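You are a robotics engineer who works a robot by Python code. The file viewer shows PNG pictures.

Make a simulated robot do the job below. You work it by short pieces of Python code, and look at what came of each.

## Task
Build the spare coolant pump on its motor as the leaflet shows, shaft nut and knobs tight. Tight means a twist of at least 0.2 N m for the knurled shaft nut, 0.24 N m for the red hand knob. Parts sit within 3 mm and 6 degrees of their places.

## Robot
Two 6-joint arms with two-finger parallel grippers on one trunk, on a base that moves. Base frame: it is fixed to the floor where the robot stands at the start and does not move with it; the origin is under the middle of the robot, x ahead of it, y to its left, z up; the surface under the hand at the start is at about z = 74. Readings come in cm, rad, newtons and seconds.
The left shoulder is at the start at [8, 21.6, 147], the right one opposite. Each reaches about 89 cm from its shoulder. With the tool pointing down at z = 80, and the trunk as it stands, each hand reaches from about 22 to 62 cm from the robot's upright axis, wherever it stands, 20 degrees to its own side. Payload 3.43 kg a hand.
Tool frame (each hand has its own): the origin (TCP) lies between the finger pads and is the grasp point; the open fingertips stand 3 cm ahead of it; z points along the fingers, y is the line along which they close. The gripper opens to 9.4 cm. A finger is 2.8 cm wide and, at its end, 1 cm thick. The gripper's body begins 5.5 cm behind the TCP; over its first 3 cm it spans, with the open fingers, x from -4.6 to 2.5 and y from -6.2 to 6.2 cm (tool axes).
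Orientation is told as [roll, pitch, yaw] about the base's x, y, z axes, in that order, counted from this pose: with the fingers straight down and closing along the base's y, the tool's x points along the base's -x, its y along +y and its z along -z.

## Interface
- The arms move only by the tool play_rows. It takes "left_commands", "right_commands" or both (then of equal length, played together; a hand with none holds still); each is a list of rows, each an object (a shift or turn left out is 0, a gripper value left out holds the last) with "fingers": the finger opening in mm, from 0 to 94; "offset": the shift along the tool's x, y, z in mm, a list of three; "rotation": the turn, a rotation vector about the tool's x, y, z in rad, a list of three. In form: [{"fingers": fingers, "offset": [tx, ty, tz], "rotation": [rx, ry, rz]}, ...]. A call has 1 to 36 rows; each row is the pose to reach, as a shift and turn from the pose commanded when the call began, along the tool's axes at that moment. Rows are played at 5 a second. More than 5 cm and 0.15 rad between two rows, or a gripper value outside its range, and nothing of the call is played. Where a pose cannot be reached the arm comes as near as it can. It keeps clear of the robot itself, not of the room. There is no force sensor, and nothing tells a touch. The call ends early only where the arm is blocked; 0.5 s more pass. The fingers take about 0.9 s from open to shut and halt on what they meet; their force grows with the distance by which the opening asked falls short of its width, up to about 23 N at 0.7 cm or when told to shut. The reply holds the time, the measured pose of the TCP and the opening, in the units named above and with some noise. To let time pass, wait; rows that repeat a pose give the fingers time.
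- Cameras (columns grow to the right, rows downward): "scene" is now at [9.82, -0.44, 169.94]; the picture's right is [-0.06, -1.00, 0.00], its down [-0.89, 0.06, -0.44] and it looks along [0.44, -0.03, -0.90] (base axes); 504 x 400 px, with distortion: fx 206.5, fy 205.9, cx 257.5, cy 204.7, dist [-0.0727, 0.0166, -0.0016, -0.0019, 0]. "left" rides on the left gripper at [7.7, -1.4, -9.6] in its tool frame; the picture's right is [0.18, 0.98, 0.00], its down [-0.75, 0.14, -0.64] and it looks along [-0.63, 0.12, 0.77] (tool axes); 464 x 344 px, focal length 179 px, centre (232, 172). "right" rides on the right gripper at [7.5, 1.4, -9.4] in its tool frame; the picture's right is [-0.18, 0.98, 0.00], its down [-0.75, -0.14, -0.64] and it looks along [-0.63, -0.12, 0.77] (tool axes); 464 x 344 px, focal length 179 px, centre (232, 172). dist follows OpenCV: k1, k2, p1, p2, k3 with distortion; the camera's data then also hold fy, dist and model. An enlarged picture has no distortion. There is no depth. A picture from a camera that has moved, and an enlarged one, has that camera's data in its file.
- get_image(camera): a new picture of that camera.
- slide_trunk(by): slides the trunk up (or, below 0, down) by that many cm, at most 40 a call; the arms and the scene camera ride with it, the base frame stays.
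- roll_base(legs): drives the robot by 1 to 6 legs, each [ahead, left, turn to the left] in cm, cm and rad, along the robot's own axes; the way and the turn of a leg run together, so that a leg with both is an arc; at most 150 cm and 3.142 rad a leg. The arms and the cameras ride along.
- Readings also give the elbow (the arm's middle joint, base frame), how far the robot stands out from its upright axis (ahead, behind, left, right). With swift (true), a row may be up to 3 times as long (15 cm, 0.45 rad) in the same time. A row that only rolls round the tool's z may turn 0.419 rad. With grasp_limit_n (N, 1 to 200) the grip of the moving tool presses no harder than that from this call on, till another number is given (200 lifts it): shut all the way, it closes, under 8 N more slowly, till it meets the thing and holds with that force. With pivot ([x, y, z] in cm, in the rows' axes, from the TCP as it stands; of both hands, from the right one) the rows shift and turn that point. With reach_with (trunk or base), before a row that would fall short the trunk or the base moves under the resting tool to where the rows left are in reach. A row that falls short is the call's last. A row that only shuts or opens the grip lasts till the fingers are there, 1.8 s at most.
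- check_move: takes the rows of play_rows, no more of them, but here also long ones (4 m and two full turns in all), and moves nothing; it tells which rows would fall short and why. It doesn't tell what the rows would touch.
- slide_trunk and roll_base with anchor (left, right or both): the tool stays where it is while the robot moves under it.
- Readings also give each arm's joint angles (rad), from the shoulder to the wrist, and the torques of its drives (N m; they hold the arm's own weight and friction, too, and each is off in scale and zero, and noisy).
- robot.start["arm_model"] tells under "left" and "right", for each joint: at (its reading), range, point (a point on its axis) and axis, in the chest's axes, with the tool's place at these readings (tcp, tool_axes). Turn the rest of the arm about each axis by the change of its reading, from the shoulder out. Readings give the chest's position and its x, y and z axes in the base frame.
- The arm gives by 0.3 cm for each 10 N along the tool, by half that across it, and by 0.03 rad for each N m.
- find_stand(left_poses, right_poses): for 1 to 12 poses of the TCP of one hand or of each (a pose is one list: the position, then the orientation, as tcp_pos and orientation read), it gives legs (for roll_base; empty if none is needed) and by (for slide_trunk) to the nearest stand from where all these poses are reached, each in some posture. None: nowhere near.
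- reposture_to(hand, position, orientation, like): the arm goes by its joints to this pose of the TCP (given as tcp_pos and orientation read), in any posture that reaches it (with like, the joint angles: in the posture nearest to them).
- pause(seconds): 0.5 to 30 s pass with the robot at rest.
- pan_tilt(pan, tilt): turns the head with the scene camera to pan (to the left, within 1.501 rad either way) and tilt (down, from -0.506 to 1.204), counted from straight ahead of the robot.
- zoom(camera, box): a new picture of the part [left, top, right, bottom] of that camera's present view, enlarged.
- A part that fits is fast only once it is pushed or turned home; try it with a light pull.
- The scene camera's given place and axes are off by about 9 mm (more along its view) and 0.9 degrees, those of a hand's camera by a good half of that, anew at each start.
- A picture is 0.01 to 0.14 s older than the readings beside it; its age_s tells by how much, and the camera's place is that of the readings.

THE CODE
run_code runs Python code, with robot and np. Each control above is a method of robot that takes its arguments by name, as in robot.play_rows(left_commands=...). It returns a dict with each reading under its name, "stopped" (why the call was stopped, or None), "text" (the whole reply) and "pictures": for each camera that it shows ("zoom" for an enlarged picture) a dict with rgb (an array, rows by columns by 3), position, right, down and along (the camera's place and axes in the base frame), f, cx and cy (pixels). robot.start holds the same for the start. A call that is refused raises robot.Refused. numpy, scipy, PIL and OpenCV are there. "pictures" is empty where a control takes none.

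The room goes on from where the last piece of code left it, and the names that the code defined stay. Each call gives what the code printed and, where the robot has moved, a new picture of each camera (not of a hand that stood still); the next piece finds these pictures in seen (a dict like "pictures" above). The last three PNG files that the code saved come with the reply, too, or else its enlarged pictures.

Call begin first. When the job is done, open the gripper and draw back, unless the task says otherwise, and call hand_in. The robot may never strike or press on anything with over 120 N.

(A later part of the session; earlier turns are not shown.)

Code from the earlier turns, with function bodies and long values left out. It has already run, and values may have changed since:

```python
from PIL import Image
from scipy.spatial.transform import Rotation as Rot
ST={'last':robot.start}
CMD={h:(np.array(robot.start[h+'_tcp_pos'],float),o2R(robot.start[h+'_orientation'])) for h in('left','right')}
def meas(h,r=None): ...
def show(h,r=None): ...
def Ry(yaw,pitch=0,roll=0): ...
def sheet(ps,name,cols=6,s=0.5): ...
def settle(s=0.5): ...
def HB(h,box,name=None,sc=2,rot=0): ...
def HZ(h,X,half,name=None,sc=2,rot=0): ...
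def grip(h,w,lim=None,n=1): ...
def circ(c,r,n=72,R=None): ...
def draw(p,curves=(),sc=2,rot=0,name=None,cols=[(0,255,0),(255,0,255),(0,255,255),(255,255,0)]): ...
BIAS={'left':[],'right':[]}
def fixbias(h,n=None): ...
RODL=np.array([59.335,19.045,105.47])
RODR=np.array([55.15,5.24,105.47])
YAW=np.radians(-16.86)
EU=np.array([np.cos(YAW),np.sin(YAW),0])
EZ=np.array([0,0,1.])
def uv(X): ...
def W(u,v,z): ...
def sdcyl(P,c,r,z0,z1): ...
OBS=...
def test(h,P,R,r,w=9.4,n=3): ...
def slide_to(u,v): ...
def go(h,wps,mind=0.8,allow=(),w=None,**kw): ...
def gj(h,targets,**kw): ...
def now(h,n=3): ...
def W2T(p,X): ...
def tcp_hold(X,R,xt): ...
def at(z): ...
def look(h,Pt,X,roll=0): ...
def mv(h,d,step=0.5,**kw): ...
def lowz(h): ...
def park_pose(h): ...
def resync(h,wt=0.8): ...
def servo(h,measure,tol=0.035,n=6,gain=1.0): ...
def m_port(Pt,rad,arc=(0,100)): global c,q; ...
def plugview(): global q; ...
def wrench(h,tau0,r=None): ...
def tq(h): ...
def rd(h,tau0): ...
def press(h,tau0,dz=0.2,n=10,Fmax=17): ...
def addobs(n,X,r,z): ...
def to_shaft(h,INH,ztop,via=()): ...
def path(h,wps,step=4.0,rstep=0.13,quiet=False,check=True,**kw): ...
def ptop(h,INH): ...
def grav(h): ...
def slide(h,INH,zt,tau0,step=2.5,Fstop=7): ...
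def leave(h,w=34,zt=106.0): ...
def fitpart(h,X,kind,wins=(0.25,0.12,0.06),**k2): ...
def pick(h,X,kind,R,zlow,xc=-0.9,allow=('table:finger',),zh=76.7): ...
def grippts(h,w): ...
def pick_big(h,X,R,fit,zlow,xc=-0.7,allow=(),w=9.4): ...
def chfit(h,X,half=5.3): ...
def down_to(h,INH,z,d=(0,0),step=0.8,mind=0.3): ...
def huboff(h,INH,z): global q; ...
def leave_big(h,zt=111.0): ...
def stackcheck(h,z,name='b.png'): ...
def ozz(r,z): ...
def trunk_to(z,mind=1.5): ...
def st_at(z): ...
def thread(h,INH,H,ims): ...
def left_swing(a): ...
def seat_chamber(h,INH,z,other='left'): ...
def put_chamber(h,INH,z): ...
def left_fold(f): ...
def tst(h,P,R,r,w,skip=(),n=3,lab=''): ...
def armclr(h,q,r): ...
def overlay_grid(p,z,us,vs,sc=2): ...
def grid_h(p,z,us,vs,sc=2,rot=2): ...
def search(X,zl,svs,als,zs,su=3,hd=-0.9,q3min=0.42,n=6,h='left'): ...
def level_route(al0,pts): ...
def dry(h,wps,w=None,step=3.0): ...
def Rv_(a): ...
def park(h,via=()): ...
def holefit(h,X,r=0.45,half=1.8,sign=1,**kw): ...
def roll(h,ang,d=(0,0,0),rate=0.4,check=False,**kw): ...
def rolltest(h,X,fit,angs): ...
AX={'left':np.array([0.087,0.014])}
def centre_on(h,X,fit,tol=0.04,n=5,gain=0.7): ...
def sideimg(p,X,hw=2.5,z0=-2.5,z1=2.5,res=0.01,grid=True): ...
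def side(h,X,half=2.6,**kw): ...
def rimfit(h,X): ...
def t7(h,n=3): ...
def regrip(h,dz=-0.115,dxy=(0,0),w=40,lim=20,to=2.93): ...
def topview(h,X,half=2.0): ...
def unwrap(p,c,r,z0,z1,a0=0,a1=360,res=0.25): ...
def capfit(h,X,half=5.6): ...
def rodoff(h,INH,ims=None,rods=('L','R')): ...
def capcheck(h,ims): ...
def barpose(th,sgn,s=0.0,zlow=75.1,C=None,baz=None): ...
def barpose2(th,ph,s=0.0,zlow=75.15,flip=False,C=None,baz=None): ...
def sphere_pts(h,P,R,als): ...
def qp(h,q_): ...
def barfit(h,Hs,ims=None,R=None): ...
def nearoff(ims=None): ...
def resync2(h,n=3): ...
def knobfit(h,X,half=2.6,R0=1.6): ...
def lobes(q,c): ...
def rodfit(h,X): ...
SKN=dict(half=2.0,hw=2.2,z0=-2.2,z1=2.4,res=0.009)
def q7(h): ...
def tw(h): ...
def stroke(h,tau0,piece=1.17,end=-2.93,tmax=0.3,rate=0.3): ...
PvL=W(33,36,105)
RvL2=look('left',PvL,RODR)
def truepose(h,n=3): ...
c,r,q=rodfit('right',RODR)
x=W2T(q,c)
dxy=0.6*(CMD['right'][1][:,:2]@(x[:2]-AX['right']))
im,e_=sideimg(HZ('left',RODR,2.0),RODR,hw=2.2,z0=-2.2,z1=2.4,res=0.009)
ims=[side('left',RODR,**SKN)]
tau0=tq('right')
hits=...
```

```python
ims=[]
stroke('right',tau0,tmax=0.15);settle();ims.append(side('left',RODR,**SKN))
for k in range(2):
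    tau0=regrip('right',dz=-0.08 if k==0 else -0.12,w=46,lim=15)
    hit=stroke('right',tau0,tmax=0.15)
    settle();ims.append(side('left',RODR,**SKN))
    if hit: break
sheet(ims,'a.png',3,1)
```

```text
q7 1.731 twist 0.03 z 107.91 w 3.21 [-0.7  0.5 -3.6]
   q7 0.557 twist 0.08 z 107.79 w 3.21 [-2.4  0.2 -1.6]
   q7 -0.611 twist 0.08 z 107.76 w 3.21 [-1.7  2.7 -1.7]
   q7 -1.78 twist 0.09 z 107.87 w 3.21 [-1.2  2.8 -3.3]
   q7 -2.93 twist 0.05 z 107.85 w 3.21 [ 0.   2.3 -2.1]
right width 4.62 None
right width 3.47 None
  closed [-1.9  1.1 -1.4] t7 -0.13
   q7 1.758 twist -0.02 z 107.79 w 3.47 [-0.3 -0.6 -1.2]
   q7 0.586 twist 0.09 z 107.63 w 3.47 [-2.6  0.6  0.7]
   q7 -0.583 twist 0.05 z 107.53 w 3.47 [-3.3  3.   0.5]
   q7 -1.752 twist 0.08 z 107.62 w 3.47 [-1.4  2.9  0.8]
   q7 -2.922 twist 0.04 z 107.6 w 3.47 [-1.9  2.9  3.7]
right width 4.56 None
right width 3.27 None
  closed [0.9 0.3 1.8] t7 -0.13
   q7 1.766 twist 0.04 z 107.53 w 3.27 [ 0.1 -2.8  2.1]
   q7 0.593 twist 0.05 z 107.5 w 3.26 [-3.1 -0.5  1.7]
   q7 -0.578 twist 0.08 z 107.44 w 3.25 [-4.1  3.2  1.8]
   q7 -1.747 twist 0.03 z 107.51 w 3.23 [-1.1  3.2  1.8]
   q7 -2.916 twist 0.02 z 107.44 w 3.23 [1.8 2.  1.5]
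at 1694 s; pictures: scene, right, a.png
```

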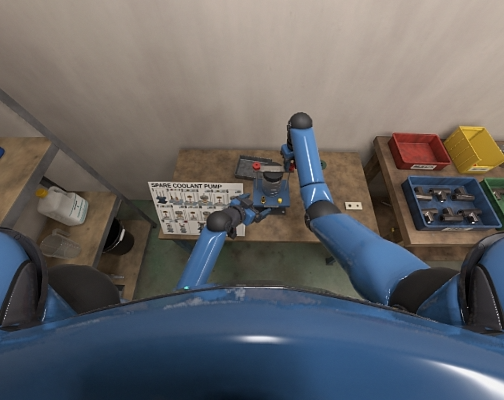

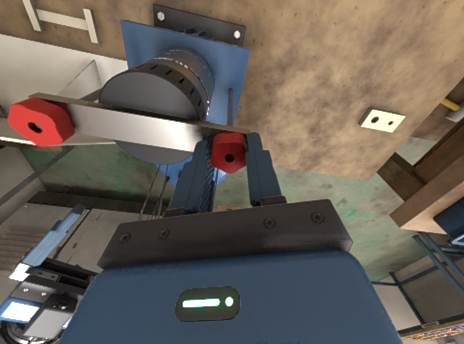

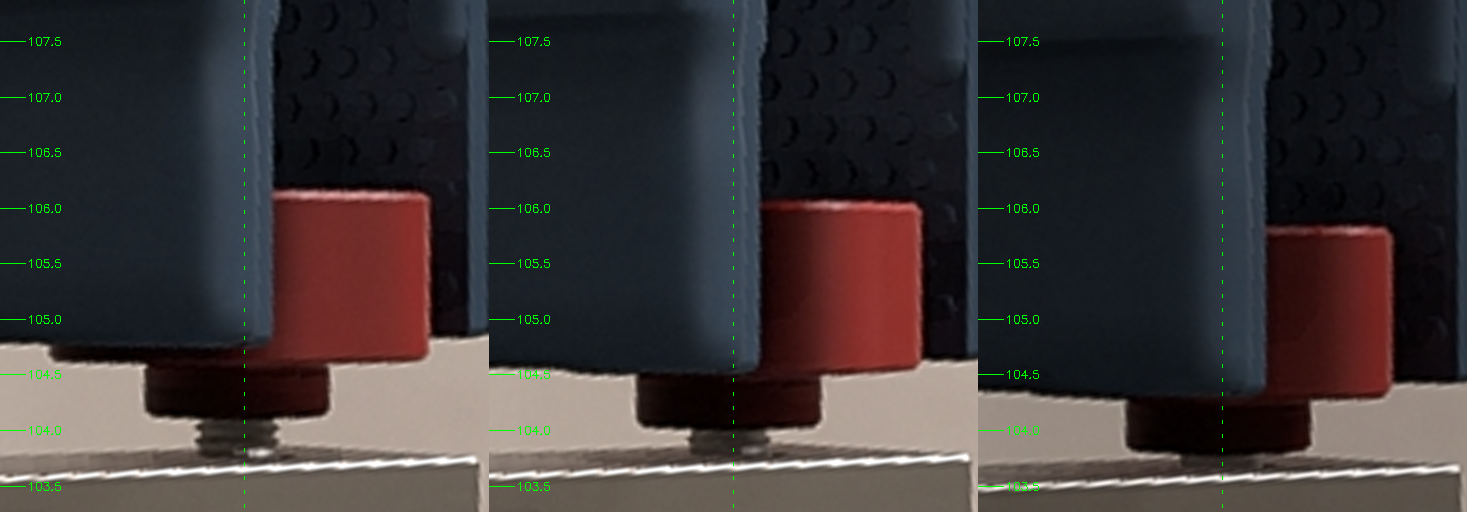

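```python
tau0=regrip('right',dz=-0.1,dxy=(0.025,-0.025),w=46,lim=15)
hit=stroke('right',tau0,piece=0.59,tmax=0.14,rate=0.2);settle()
sheet([side('left',RODR,**SKN),side('left',at(103.2),half=7,hw=9,z0=-3,z1=3.5,res=0.018)],'a.png',2,1)
```

```text
right width 4.66 None
right width 3.48 None
  closed [ 0.9  0.7 -0.2] t7 -0.12
   q7 2.339 twist 0.05 z 107.52 w 3.48 [-0.   2.6 -1.6]
   q7 1.751 twist 0.06 z 107.51 w 3.48 [ 0.3  0.4 -0.7]
   q7 1.162 twist 0.05 z 107.5 w 3.48 [1.  0.3 0.9]
   q7 0.571 twist 0.07 z 107.49 w 3.48 [-0.5  0.4 -0.5]
   q7 -0.019 twist 0.04 z 107.43 w 3.48 [-1.5  2.2  1. ]
   q7 -0.611 twist 0.03 z 107.42 w 3.48 [1.2 1.6 1.5]
   q7 -1.204 twist 0.08 z 107.41 w 3.48 [-0.5  2.8  1.1]
   q7 -1.787 twist -0.02 z 107.4 w 3.48 [-1.6  1.5  1.1]
   q7 -2.375 twist 0.07 z 107.39 w 3.48 [-1.7  0.4  1.1]
   q7 -2.93 twist 0.05 z 107.38 w 3.48 [ 0.7 -0.4  1.9]
at 1712 s; pictures: scene
```

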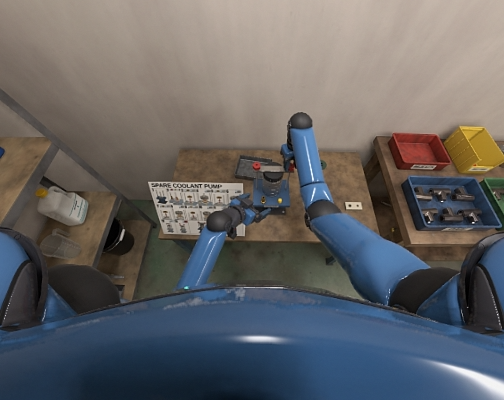

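```python
i1=side('left',RODR,**SKN);i2=side('left',at(103.2),half=7,hw=9,z0=-3,z1=3.5,res=0.018);print(i1.shape,i2.shape)
sheet([i1],'b.png',1,1);sheet([i2],'c.png',1,1)
```

```text
(512, 489, 3) (362, 1001, 3)
at 1712 s; pictures: b.png, c.png
```

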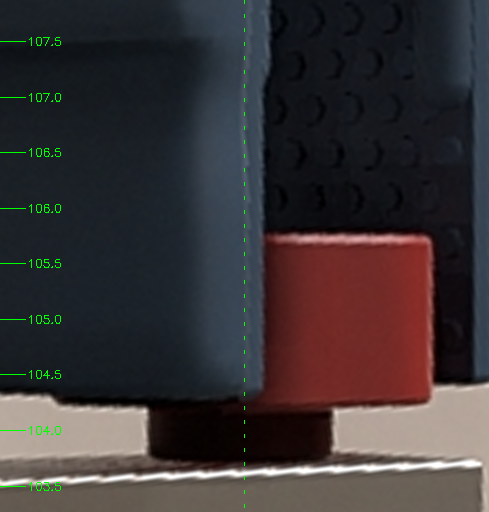

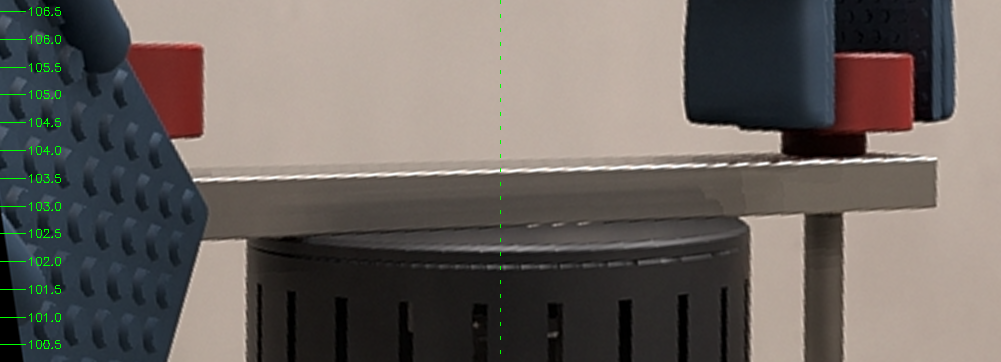

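```python
grip('right',48);roll('right',q7('right')-0.0,rate=0.4);PRK=CMD['right'][0].copy();print(PRK)
go('right',[(CMD['right'][0]+[0,0,3.3],None)],step=1.0,mind=0.3,quiet=True)
OBS['knobR']=lambda P:sdcyl(P,uv(RODR),1.75,103.7,105.8)
PvL=W(31,40,105);RvL2=look('left',PvL,W(51.3,30,104.5));go('left',[(PvL,RvL2)],mind=3,quiet=True)
go('right',[(np.r_[RODL[:2],110.7],Rv_(0.37))],step=2,mind=1.0);truepose('right')
KT=np.r_[RODL[:2],105.85]
c,r,q=knobfit('right',KT);print(c,r,W2T(q,c))
sheet([draw(q,[circ(c,r)],1.2),side('left',at(103.2),half=7.5,hw=10,z0=-3,z1=4,res=0.02)],'a.png',1,1)
```

```text
right width 4.9 None
[ 55.1573291    5.15721839 107.41      ]
clear [('rodR:finger', 2.05), ('bar:finger', 2.36), ('stack:finger', 3.36)]
clear [('leaflet:finger', 8.35), ('bar:finger', 11.97), ('knobL:finger', 12.11)]
clear [('knobL:finger', 1.8), ('knobR:finger', 1.91), ('rodL:finger', 2.2)]
right t 1719.8 pos [59.29, 19.15, 110.83] ori [0.002, 0.0, 0.076] w 4.9 q [-0.382, 0.778, 0.0, 1.038, 0.002, -1.815, 0.017] tq [0.25, 21.42, -0.75, 6.8, 0.07, 0.08, -0.14] stop None
bias right 3 [-0.0683  0.065   0.11    0.002   0.0002  0.0003] [0.009 0.014 0.    0.    0.    0.   ]
[ 59.42473814  18.995575   105.85      ] 0.44118696343752695 [-0.13023747 -0.12199234  4.92088132]
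at 1721 s; pictures: scene, right, left, a.png
```

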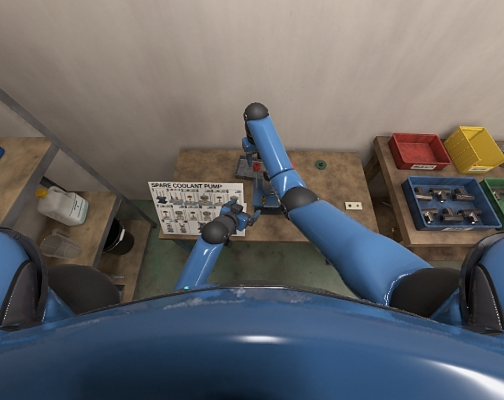

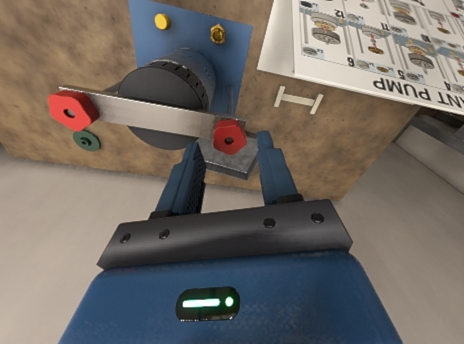

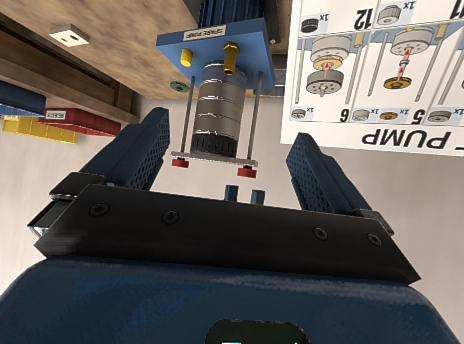

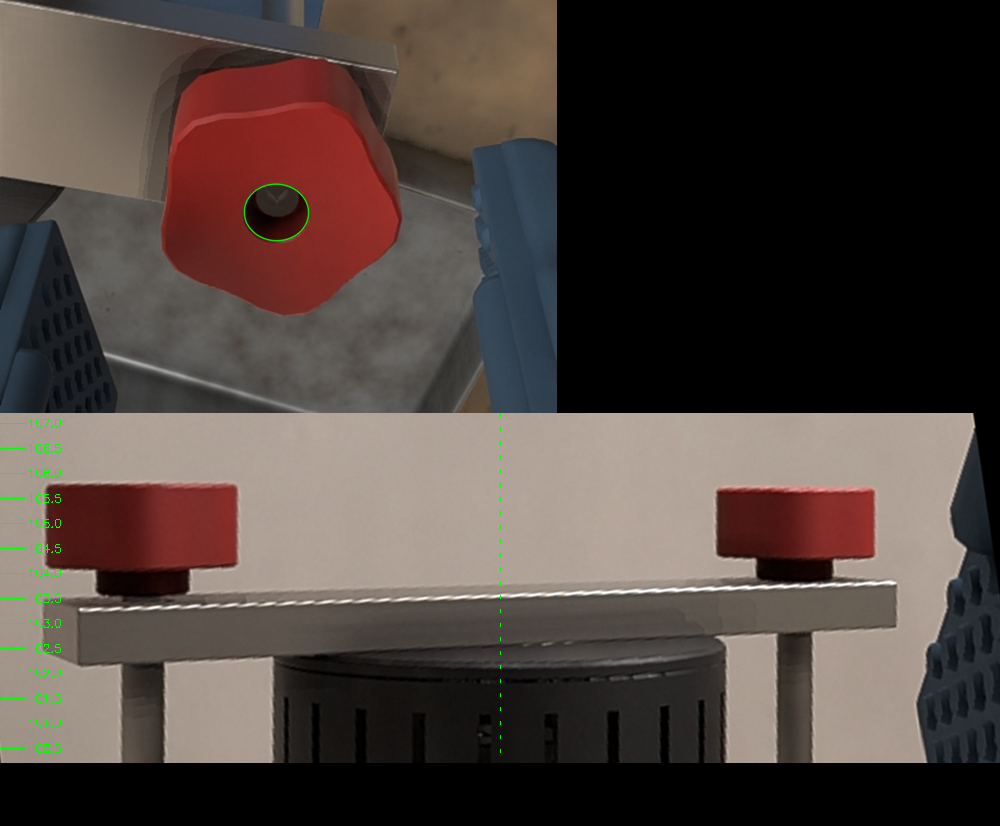

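```python
x=W2T(q,c);dxy=0.7*(CMD['right'][1][:,:2]@(x[:2]-AX['right']))
go('right',[(CMD['right'][0]+[dxy[0],dxy[1],107.45-CMD['right'][0][2]],None)],step=0.7,mind=0.3,quiet=True);settle()
c,x,q=centre_on('right',KT,knobfit,tol=0.06)
tau0=regrip('right',dz=0.0,w=46,lim=15)
hit=stroke('right',tau0,piece=0.59,tmax=0.14,rate=0.2);settle()
im=side('left',at(103.2),half=7.5,hw=10,z0=-3,z1=4,res=0.02);Image.fromarray(im).save('b.png');print(hit)
```

```text
clear [('knobL:finger', 0.68), ('bar:finger', 0.74), ('stack:finger', 1.74)]
   off [-0.076 -0.113] depth 1.54
   off [0.039 0.034] depth 1.6
right width 4.56 None
right width 3.47 None
  closed [ 0.6  0.1 -0.7] t7 -0.15
   q7 2.339 twist 0.05 z 107.39 w 3.46 [ 0.6  0.3 -0.8]
   q7 1.751 twist 0.07 z 107.38 w 3.46 [ 1.3  2.5 -0.6]
   q7 1.157 twist 0.04 z 107.52 w 3.46 [ 2.3  1.8 -0.1]
   q7 0.565 twist 0.05 z 107.51 w 3.46 [ 2.9  1.8 -0.8]
   q7 -0.026 twist 0.03 z 107.43 w 3.46 [ 3.1  1.3 -1.3]
   q7 -0.616 twist 0.06 z 107.42 w 3.46 [2.4 0.1 0.3]
   q7 -1.199 twist 0.05 z 107.38 w 3.46 [ 2.8 -2.4  0.3]
   q7 -1.794 twist 0.02 z 107.37 w 3.46 [-0.3 -1.7 -0.1]
   q7 -2.377 twist 0.06 z 107.28 w 3.46 [-0.1 -1.9  1.4]
   q7 -2.934 twist 0.05 z 107.27 w 3.46 [ 0.6 -0.2  1.2]
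False
at 1739 s; pictures: scene, right, b.png
```

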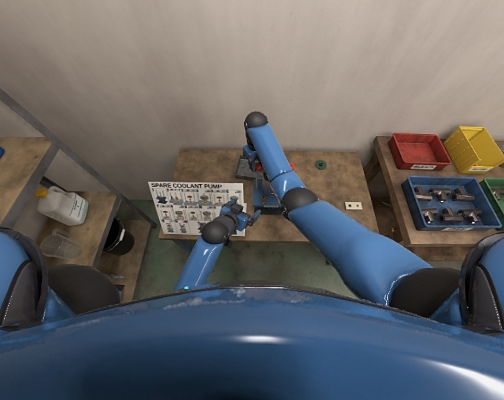

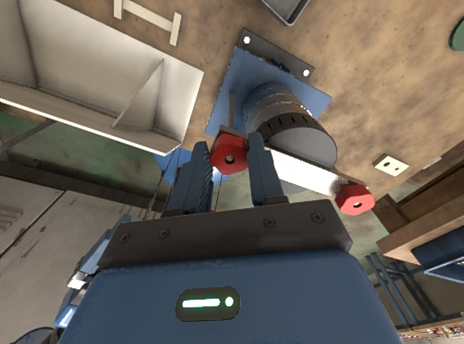

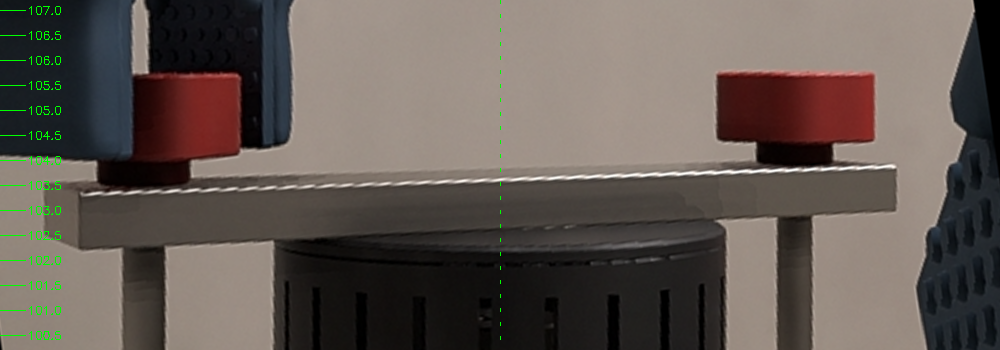

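```python
tau0=regrip('right',dz=0.0,dxy=(-0.03,0),w=46,lim=200)
hit=stroke('right',tau0,piece=0.15,tmax=0.17,rate=0.08);settle();print(hit,tw('right'))
im=side('left',at(103.2),half=7.5,hw=10,z0=-3,z1=4,res=0.02);Image.fromarray(im).save('a.png')
```

```text
right width 4.54 None
right width 3.34 None
  closed [1.2 1.  1.6] t7 -0.14
   q7 2.782 twist 0.07 z 107.27 w 3.34 [2.1 2.3 1.6]
   q7 2.628 twist 0.09 z 107.27 w 3.34 [1.9 2.3 1.7]
   q7 2.482 twist 0.1 z 107.34 w 3.34 [2.1 2.1 3. ]
   q7 2.33 twist 0.09 z 107.34 w 3.34 [2.  2.2 1.5]
   q7 2.182 twist 0.07 z 107.34 w 3.34 [2.3 3.5 1.9]
   q7 2.03 twist 0.1 z 107.34 w 3.34 [2.7 4.  1.7]
   q7 1.887 twist 0.07 z 107.33 w 3.34 [2.3 3.3 1.7]
   q7 1.738 twist 0.11 z 107.33 w 3.34 [2.  2.9 1.7]
   q7 1.58 twist 0.12 z 107.33 w 3.34 [2.2 4.  1.8]
   q7 1.429 twist 0.14 z 107.36 w 3.34 [2.3 3.7 1.9]
   q7 1.279 twist 0.16 z 107.35 w 3.34 [3.  3.4 1.2]
   q7 1.133 twist 0.16 z 107.35 w 3.34 [3.6 3.  2.1]
   q7 0.99 twist 0.17 z 107.35 w 3.34 [2.4 2.9 1.5]
   q7 0.834 twist 0.18 z 107.35 w 3.34 [3.9 3.4 2.3]
True 0.15
at 1758 s; pictures: scene, right, a.png
```

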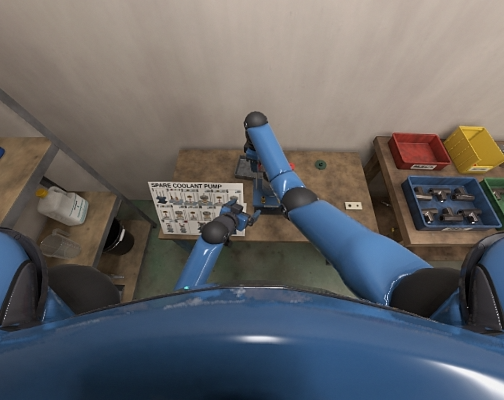

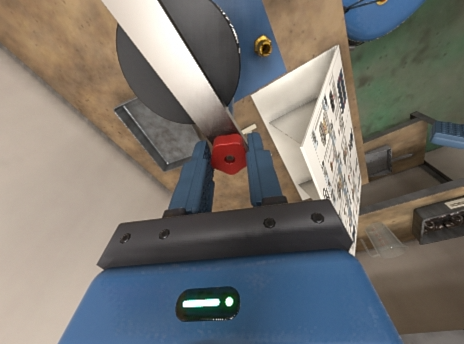

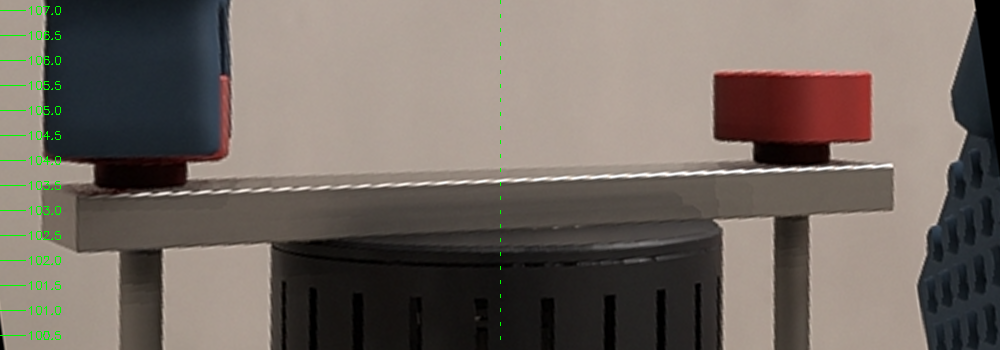

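```python
def to_knob(h,X):
    grip(h,48);roll(h,q7(h)-1.5,rate=0.4)
    go(h,[(CMD[h][0]+[0,0,3.3],None)],step=1.0,mind=0.3,quiet=True)
    go(h,[(np.r_[X[:2],110.6],None)],step=2,mind=1.0,quiet=True);settle()
    KT=np.r_[X[:2],105.7];c,r,q=knobfit(h,KT);x=W2T(q,c);dxy=0.7*(CMD[h][1][:,:2]@(x[:2]-AX[h]))
    go(h,[(CMD[h][0]+[dxy[0],dxy[1],107.3-CMD[h][0][2]],None)],step=0.7,mind=0.3,quiet=True);settle()
    centre_on(h,KT,knobfit,tol=0.06)
def tighten(h,tau0,target,maxang=4.5):
    a0=q7(h);L=[];peak=0
    while a0-q7(h)<maxang and q7(h)>-2.8:
        t=L[-1][1] if L else 0
        s=0.15 if t<0.2 else 0.05
        roll(h,s,rate=0.08);t1=tw(h)
        if t1>0.2: settle();t1=(t1+tw(h))/2
        L.append((round(a0-q7(h),2),round(float(t1),2),ST['last'][h+'_gripper_width']));peak=max(peak,t1)
        if t1>=target or (peak>0.33 and t1<peak-0.12): break
    print(L);print('peak',peak,wrench(h,tau0),ST['last'][h+'_tcp_pos']);return peak
to_knob('right',RODR)
tau0=regrip('right',dz=0.0,w=46,lim=200)
tighten('right',tau0,0.33)
im=side('left',at(103.2),half=7.5,hw=10,z0=-3,z1=4,res=0.02);Image.fromarray(im).save('b.png')
```

```text
right width 4.8 None
clear [('knobL:finger', 0.6), ('rodL:finger', 2.01), ('bar:finger', 2.41)]
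clear [('knobR:finger', 1.82), ('knobL:finger', 1.85), ('rodR:finger', 2.57)]
clear [('knobR:finger', 0.62), ('bar:finger', 0.68), ('stack:finger', 1.84)]
   off [ 0.07  -0.056] depth 1.56
   off [ 0.057 -0.04 ] depth 1.54
right width 4.58 None
right width 3.28 None
  closed [ 1.3  2.5 -0.9] t7 -0.1
[(0.15, 0.08, 3.28), (0.3, 0.09, 3.28), (0.45, 0.11, 3.28), (0.6, 0.13, 3.28), (0.75, 0.1, 3.28), (0.9, 0.14, 3.28), (1.05, 0.15, 3.28), (1.2, 0.17, 3.28), (1.34, 0.17, 3.25), (1.5, 0.2, 3.25), (1.54, 0.16, 3.29), (1.69, 0.2, 3.3), (1.75, 0.2, 3.3), (1.79, 0.18, 3.3), (1.95, 0.2, 3.3), (1.99, 0.2, 3.3), (2.05, 0.21, 3.3), (2.09, 0.16, 3.3), (2.25, 0.21, 3.29), (2.29, 0.21, 3.29), (2.34, 0.21, 3.29), (2.39, 0.21, 3.29), (2.44, 0.21, 3.29), (2.49, 0.22, 3.29), (2.54, 0.25, 3.29), (2.59, 0.27, 3.29), (2.65, 0.23, 3.29), (2.69, 0.23, 3.29), (2.74, 0.24, 3.24), (2.79, 0.24, 3.24), (2.84, 0.26, 3.24), (2.9, 0.19, 3.24), (3.04, 0.23, 3.24), (3.09, 0.27, 3.24), (3.14, 0.27, 3.24), (3.19, 0.24, 3.24), (3.24, 0.24, 3.24), (3.29, 0.28, 3.24), (3.34, 0.28, 3.24), (3.39, 0.32, 3.24), (3.44, 0.29, 3.24), (3.49, 0.3, 3.24), (3.54, 0.28, 3.24), (3.58, 0.64, 3.26)]
peak 0.64 [ 3.4 -1.5  4.8] [55.14, 5.19, 107.28]
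at 1811 s; pictures: scene, right, b.png
```

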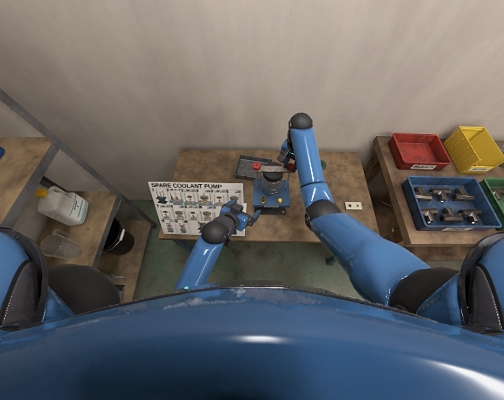

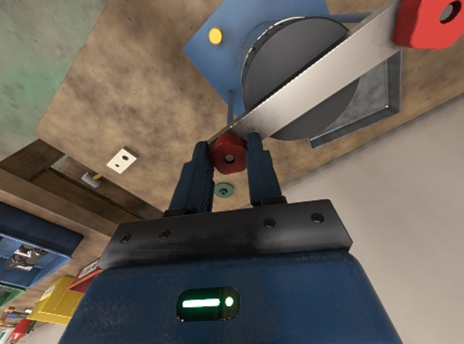

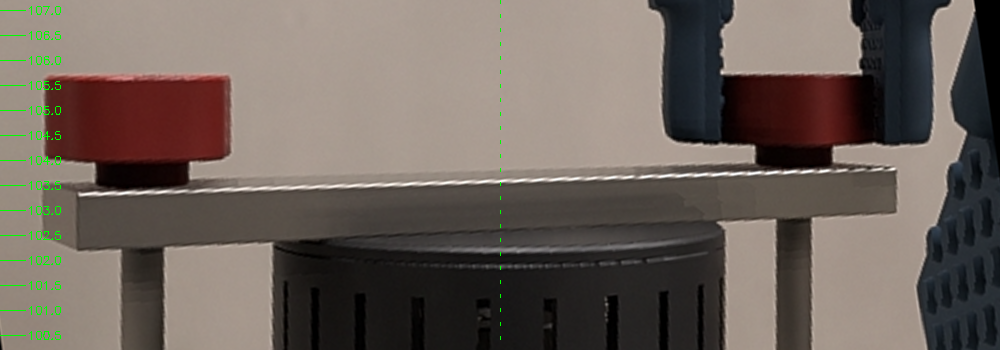

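```python
to_knob('right',RODL)
tau0=regrip('right',dz=0.0,w=46,lim=200)
tighten('right',tau0,0.45)
im=side('left',at(103.2),half=7.5,hw=10,z0=-3,z1=4,res=0.02);Image.fromarray(im).save('a.png')
```

```text
right width 4.78 None
clear [('knobR:finger', 0.66), ('rodR:finger', 2.04), ('bar:finger', 2.39)]
clear [('knobL:finger', 1.79), ('knobR:finger', 1.88), ('rodR:finger', 2.83)]
clear [('knobL:finger', 0.53), ('bar:finger', 0.93), ('rodL:finger', 1.88)]
   off [-0.043 -0.056] depth 1.48
right width 4.56 None
right width 3.45 None
  closed [ 0.5  0.2 -0.7] t7 -0.13
[(0.15, 0.25, 3.45), (0.2, 0.28, 3.45), (0.24, 0.32, 3.45), (0.29, 0.28, 3.45), (0.34, 0.29, 3.45), (0.39, 0.28, 3.45), (0.44, 0.28, 3.45), (0.49, 0.28, 3.45), (0.54, 0.3, 3.45), (0.59, 0.28, 3.45), (0.64, 0.23, 3.45), (0.69, 0.3, 3.45), (0.74, 0.29, 3.45), (0.79, 0.33, 3.45), (0.84, 0.3, 3.47), (0.89, 0.3, 3.47), (0.94, 0.27, 3.41), (0.99, 0.24, 3.39), (1.04, 0.17, 3.37)]
peak 0.33499999999999996 [0.8 2.8 2.2] [59.37, 18.83, 107.15]
at 1843 s; pictures: scene, right, a.png
```

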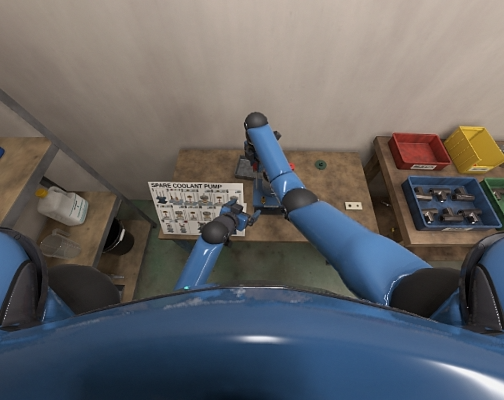

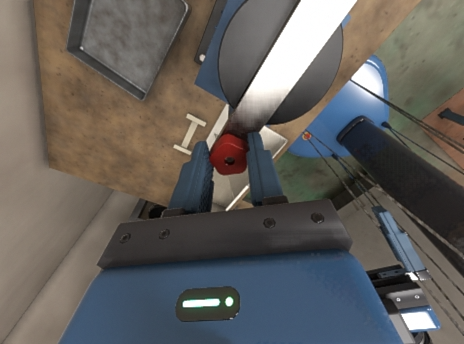

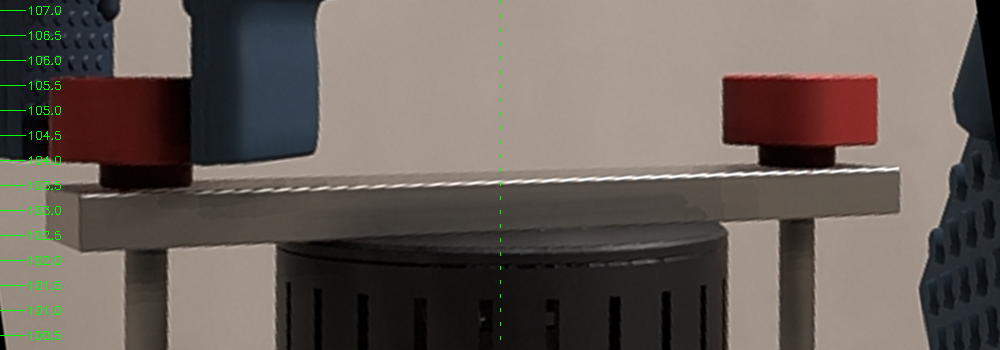

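```python
a0=q7('right');L=[]
for i in range(40):
    roll('right',0.05,rate=0.08);t1=tw('right')
    if t1>0.4: settle();t1=(t1+tw('right'))/2
    L.append((round(a0-q7('right'),2),round(float(t1),2),ST['last']['right_gripper_width']))
    if t1>0.5: break
print(L,wrench('right',tau0))
im=side('left',at(103.2),half=7.5,hw=10,z0=-3,z1=4,res=0.02);Image.fromarray(im).save('b.png')
```

```text
[(0.05, 0.16, 3.37), (0.1, 0.08, 3.32), (0.15, 0.14, 3.25), (0.2, 0.32, 3.23), (0.24, 0.4, 3.18), (0.3, 0.33, 3.18), (0.34, 0.33, 3.18), (0.39, 0.39, 3.18), (0.45, 0.36, 3.18), (0.5, 0.34, 3.18), (0.54, 0.34, 3.18), (0.6, 0.34, 3.18), (0.64, 0.33, 3.18), (0.69, 0.4, 3.18), (0.75, 0.38, 3.18), (0.79, 0.35, 3.18), (0.84, 0.4, 3.18), (0.89, 0.38, 3.18), (0.94, 0.38, 3.22), (0.99, 0.4, 3.22), (1.05, 0.39, 3.22), (1.1, 0.43, 3.22), (1.14, 0.39, 3.22), (1.2, 0.4, 3.2), (1.24, 0.4, 3.2), (1.3, 0.35, 3.2), (1.34, 0.42, 3.2), (1.4, 0.44, 3.2), (1.44, 0.44, 3.2), (1.49, 0.46, 3.2), (1.54, 0.45, 3.2), (1.59, 0.43, 3.2), (1.64, 0.48, 3.2), (1.68, 0.68, 3.28)] [ 0.1 -1.   1.8]
at 1872 s; pictures: scene, right, b.png
```

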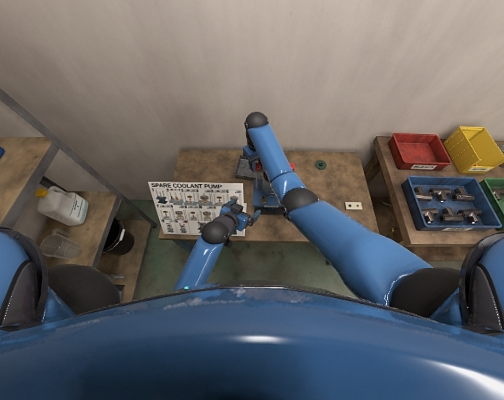

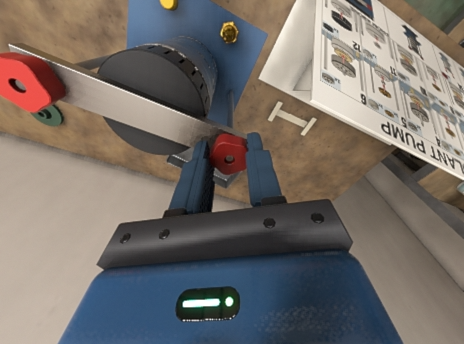

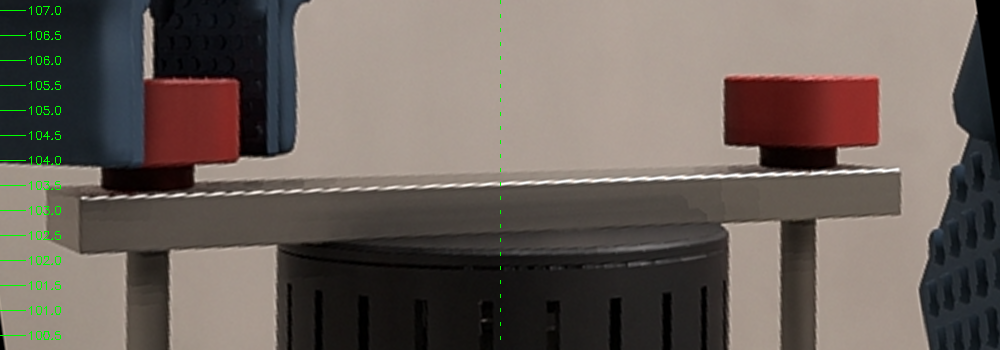

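```python
grip('right',50);roll('right',q7('right')-0.3,rate=0.3)
go('right',[(CMD['right'][0]+[0,0,4.0],None)],step=1.0,mind=0.3,quiet=True)
gj('right',[(W(48,26,114),Ry(YAW+0.2,-0.2)),(W(44,14,112),Ry(YAW+0.2,-0.3))],mind=2.5,quiet=True)
Pv=W(39,4,98);gj('right',[(W(38,6,106),Ry(YAW+0.6,-0.5)),(Pv,look('right',Pv,at(95)))],mind=3,quiet=True);grip('right',94)
PvL=W(30,36,99);go('left',[(PvL,look('left',PvL,at(95)))],mind=3,quiet=True);settle()
iL=sideimg(HZ('left',at(95),13),at(95),hw=10.5,z0=-11.5,z1=12,res=0.03)[0];iR=sideimg(HZ('right',at(95),13),at(95),hw=10.5,z0=-11.5,z1=12,res=0.03)[0]
sheet([iL,iR],'a.png',2,1)
```

```text
right width 4.93 None
clear [('knobL:finger', 0.65), ('rodL:finger', 2.03), ('bar:finger', 2.59)]
clear [('knobL:finger', 2.69), ('rodL:finger', 3.2), ('knobR:finger', 4.67)]
clear [('knobR:finger', 6.84), ('bar:finger', 7.62), ('rodR:finger', 8.21)]
right width 9.41 None
clear [('leaflet:finger', 7.99), ('plate:finger', 13.06), ('nipple:finger', 13.28)]
at 1884 s; pictures: scene, right, left, a.png
```

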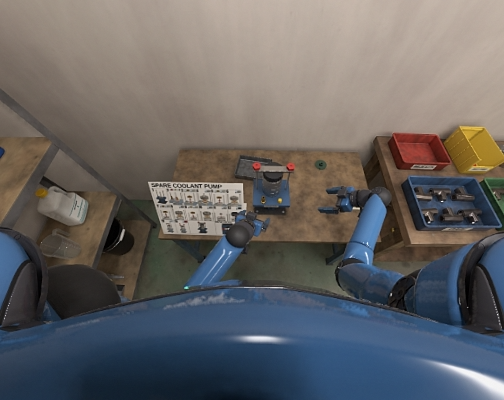

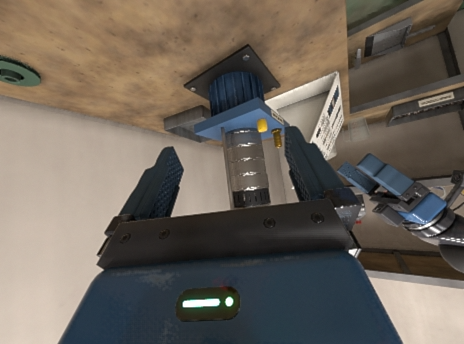

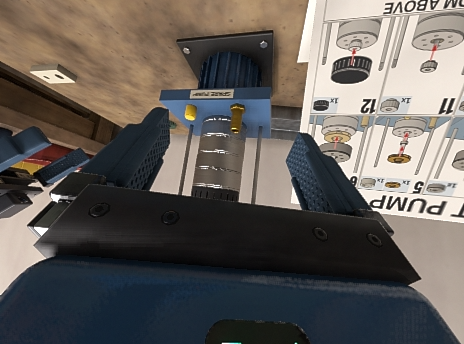

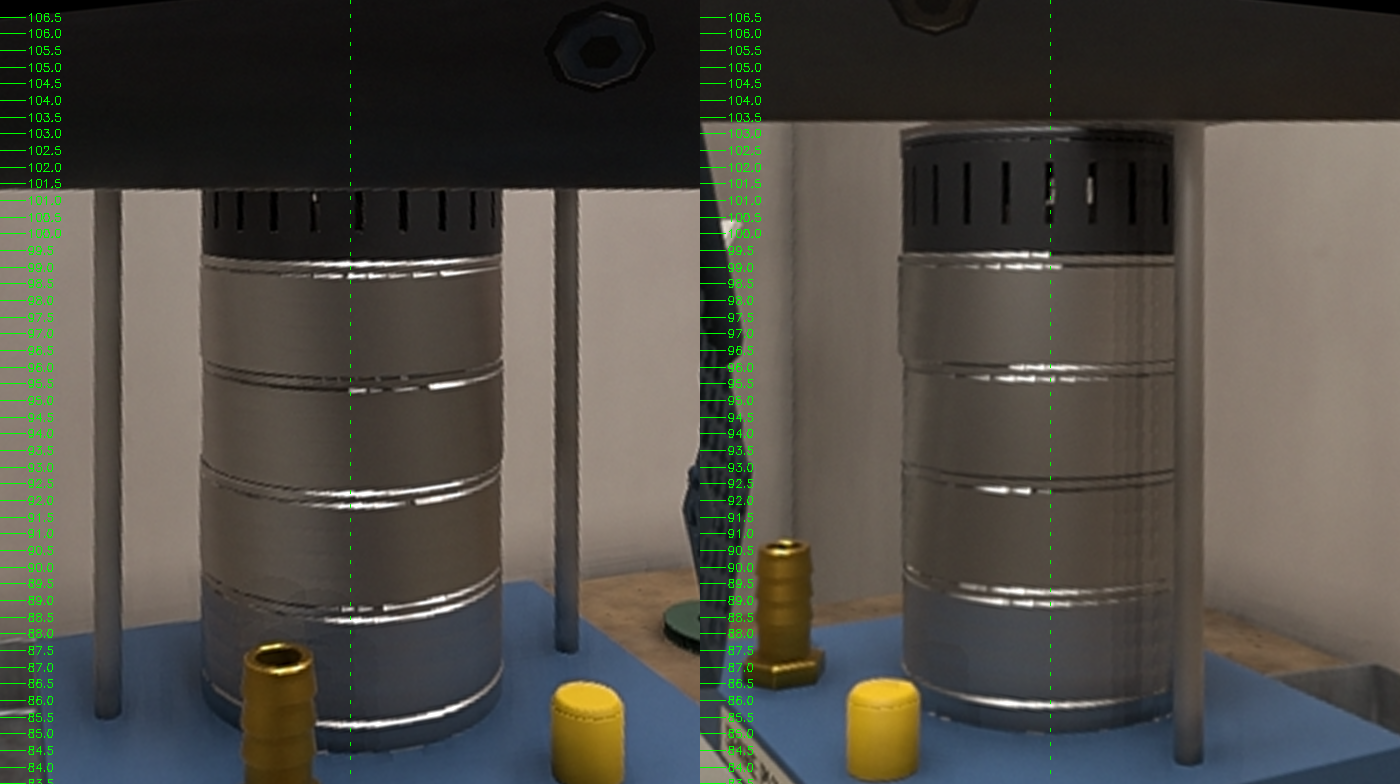

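```python
gj('right',[(W(38,6,108),Ry(YAW+0.6,-0.5)),(W(47,26,117),Ry(YAW+0.1,-0.25))],mind=3,quiet=True) if False else None
go('left',[(PvL+[0,0,6]-4*EU,None)],mind=3,quiet=True)
gj('left',[(W(30,52,104),Ry(YAW,-0.15))],mind=3,quiet=True);settle()
pl=HB('left',[60,0,400,200]);iA=draw(pl,[],1.8,2)
park('left')
gj('right',[(W(38,6,108),Ry(YAW+0.6,-0.5)),(W(48,27,117),Ry(YAW+0.1,-0.22))],mind=3,quiet=True);settle()
iB=draw(HZ('right',at(97)-2*EU,11),[],1.8,2)
sheet([iA,iB],'a.png',2,1)
park('right',[(W(40,16,114),Ry(YAW+0.1,-0.35))])
for h in CMD: grip(h,94);print(now(h))
```

```text
clear [('leaflet:finger', 9.61), ('nipple:finger', 14.8), ('plate:finger', 14.81)]
clear [('leaflet:finger', 11.66), ('leaflet:hand', 15.85), ('nipple:finger', 17.29)]
clear [('leaflet:finger', 14.07), ('leaflet:hand', 18.01), ('plate:finger', 21.41)]
clear [('knobR:finger', 5.34), ('rodR:finger', 6.56), ('bar:finger', 7.11)]
clear [('knobR:finger', 7.46), ('rodR:finger', 8.16), ('knobL:finger', 8.5)]
left width 9.39 None
[('leaflet:finger', 22.25), ('leaflet:hand', 28.06), ('bar:finger', 28.52)]
right width 9.41 None
[('stack:finger', 23.98), ('knobR:finger', 24.7), ('bar:finger', 25.27)]
at 1896 s; pictures: scene, right, left, a.png
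```

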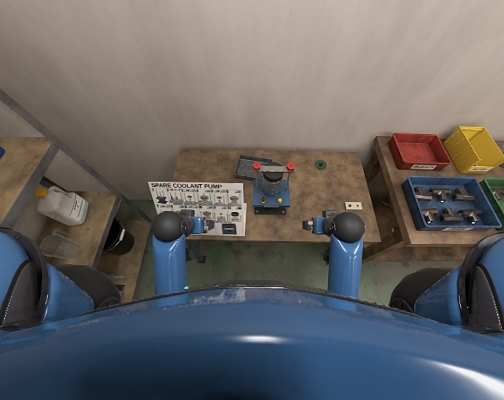

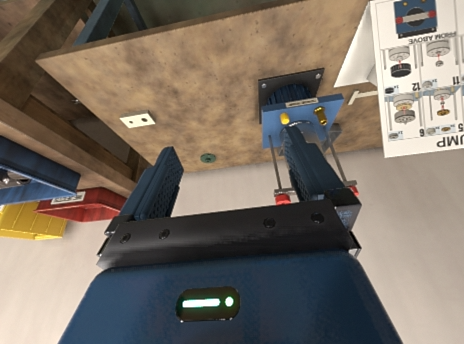

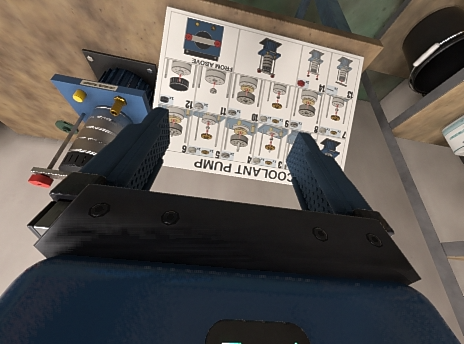

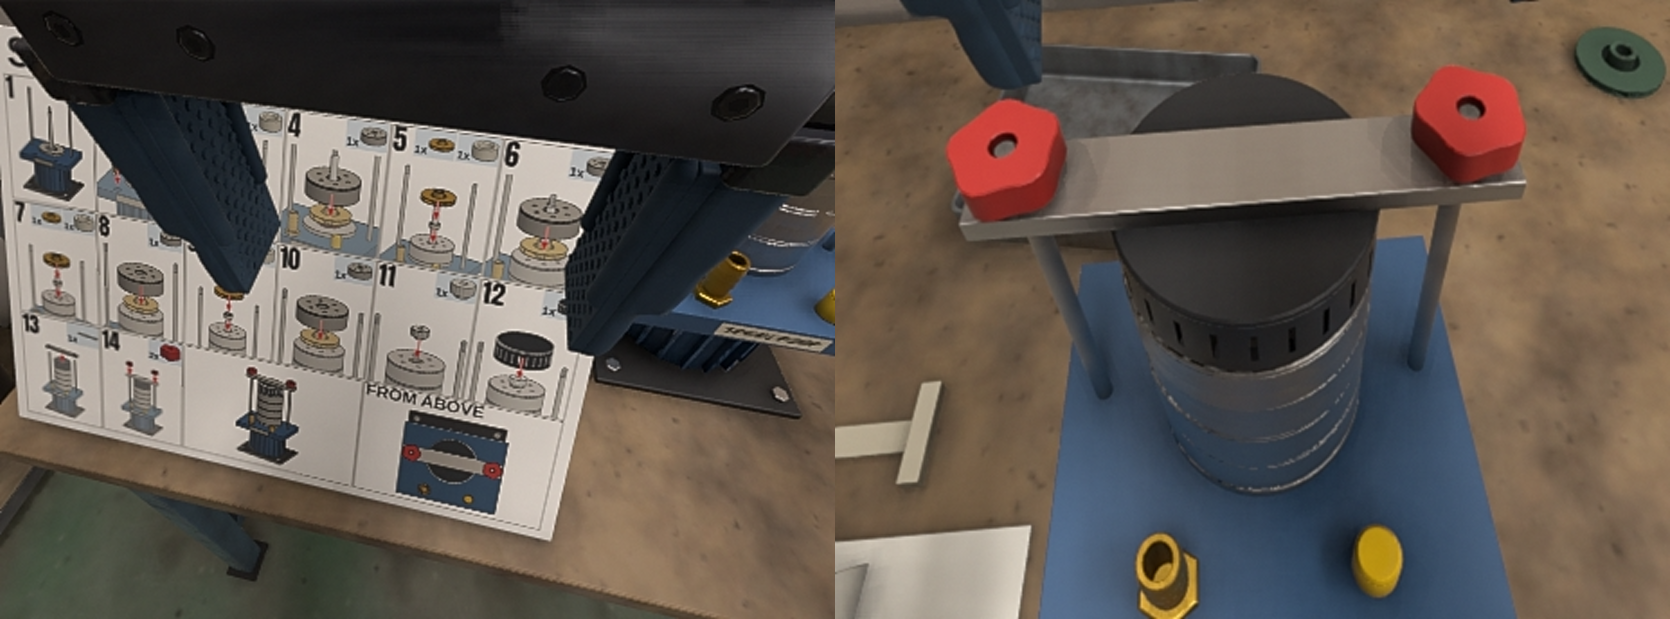

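Request:
hand_in()

```text
Handed in.
```

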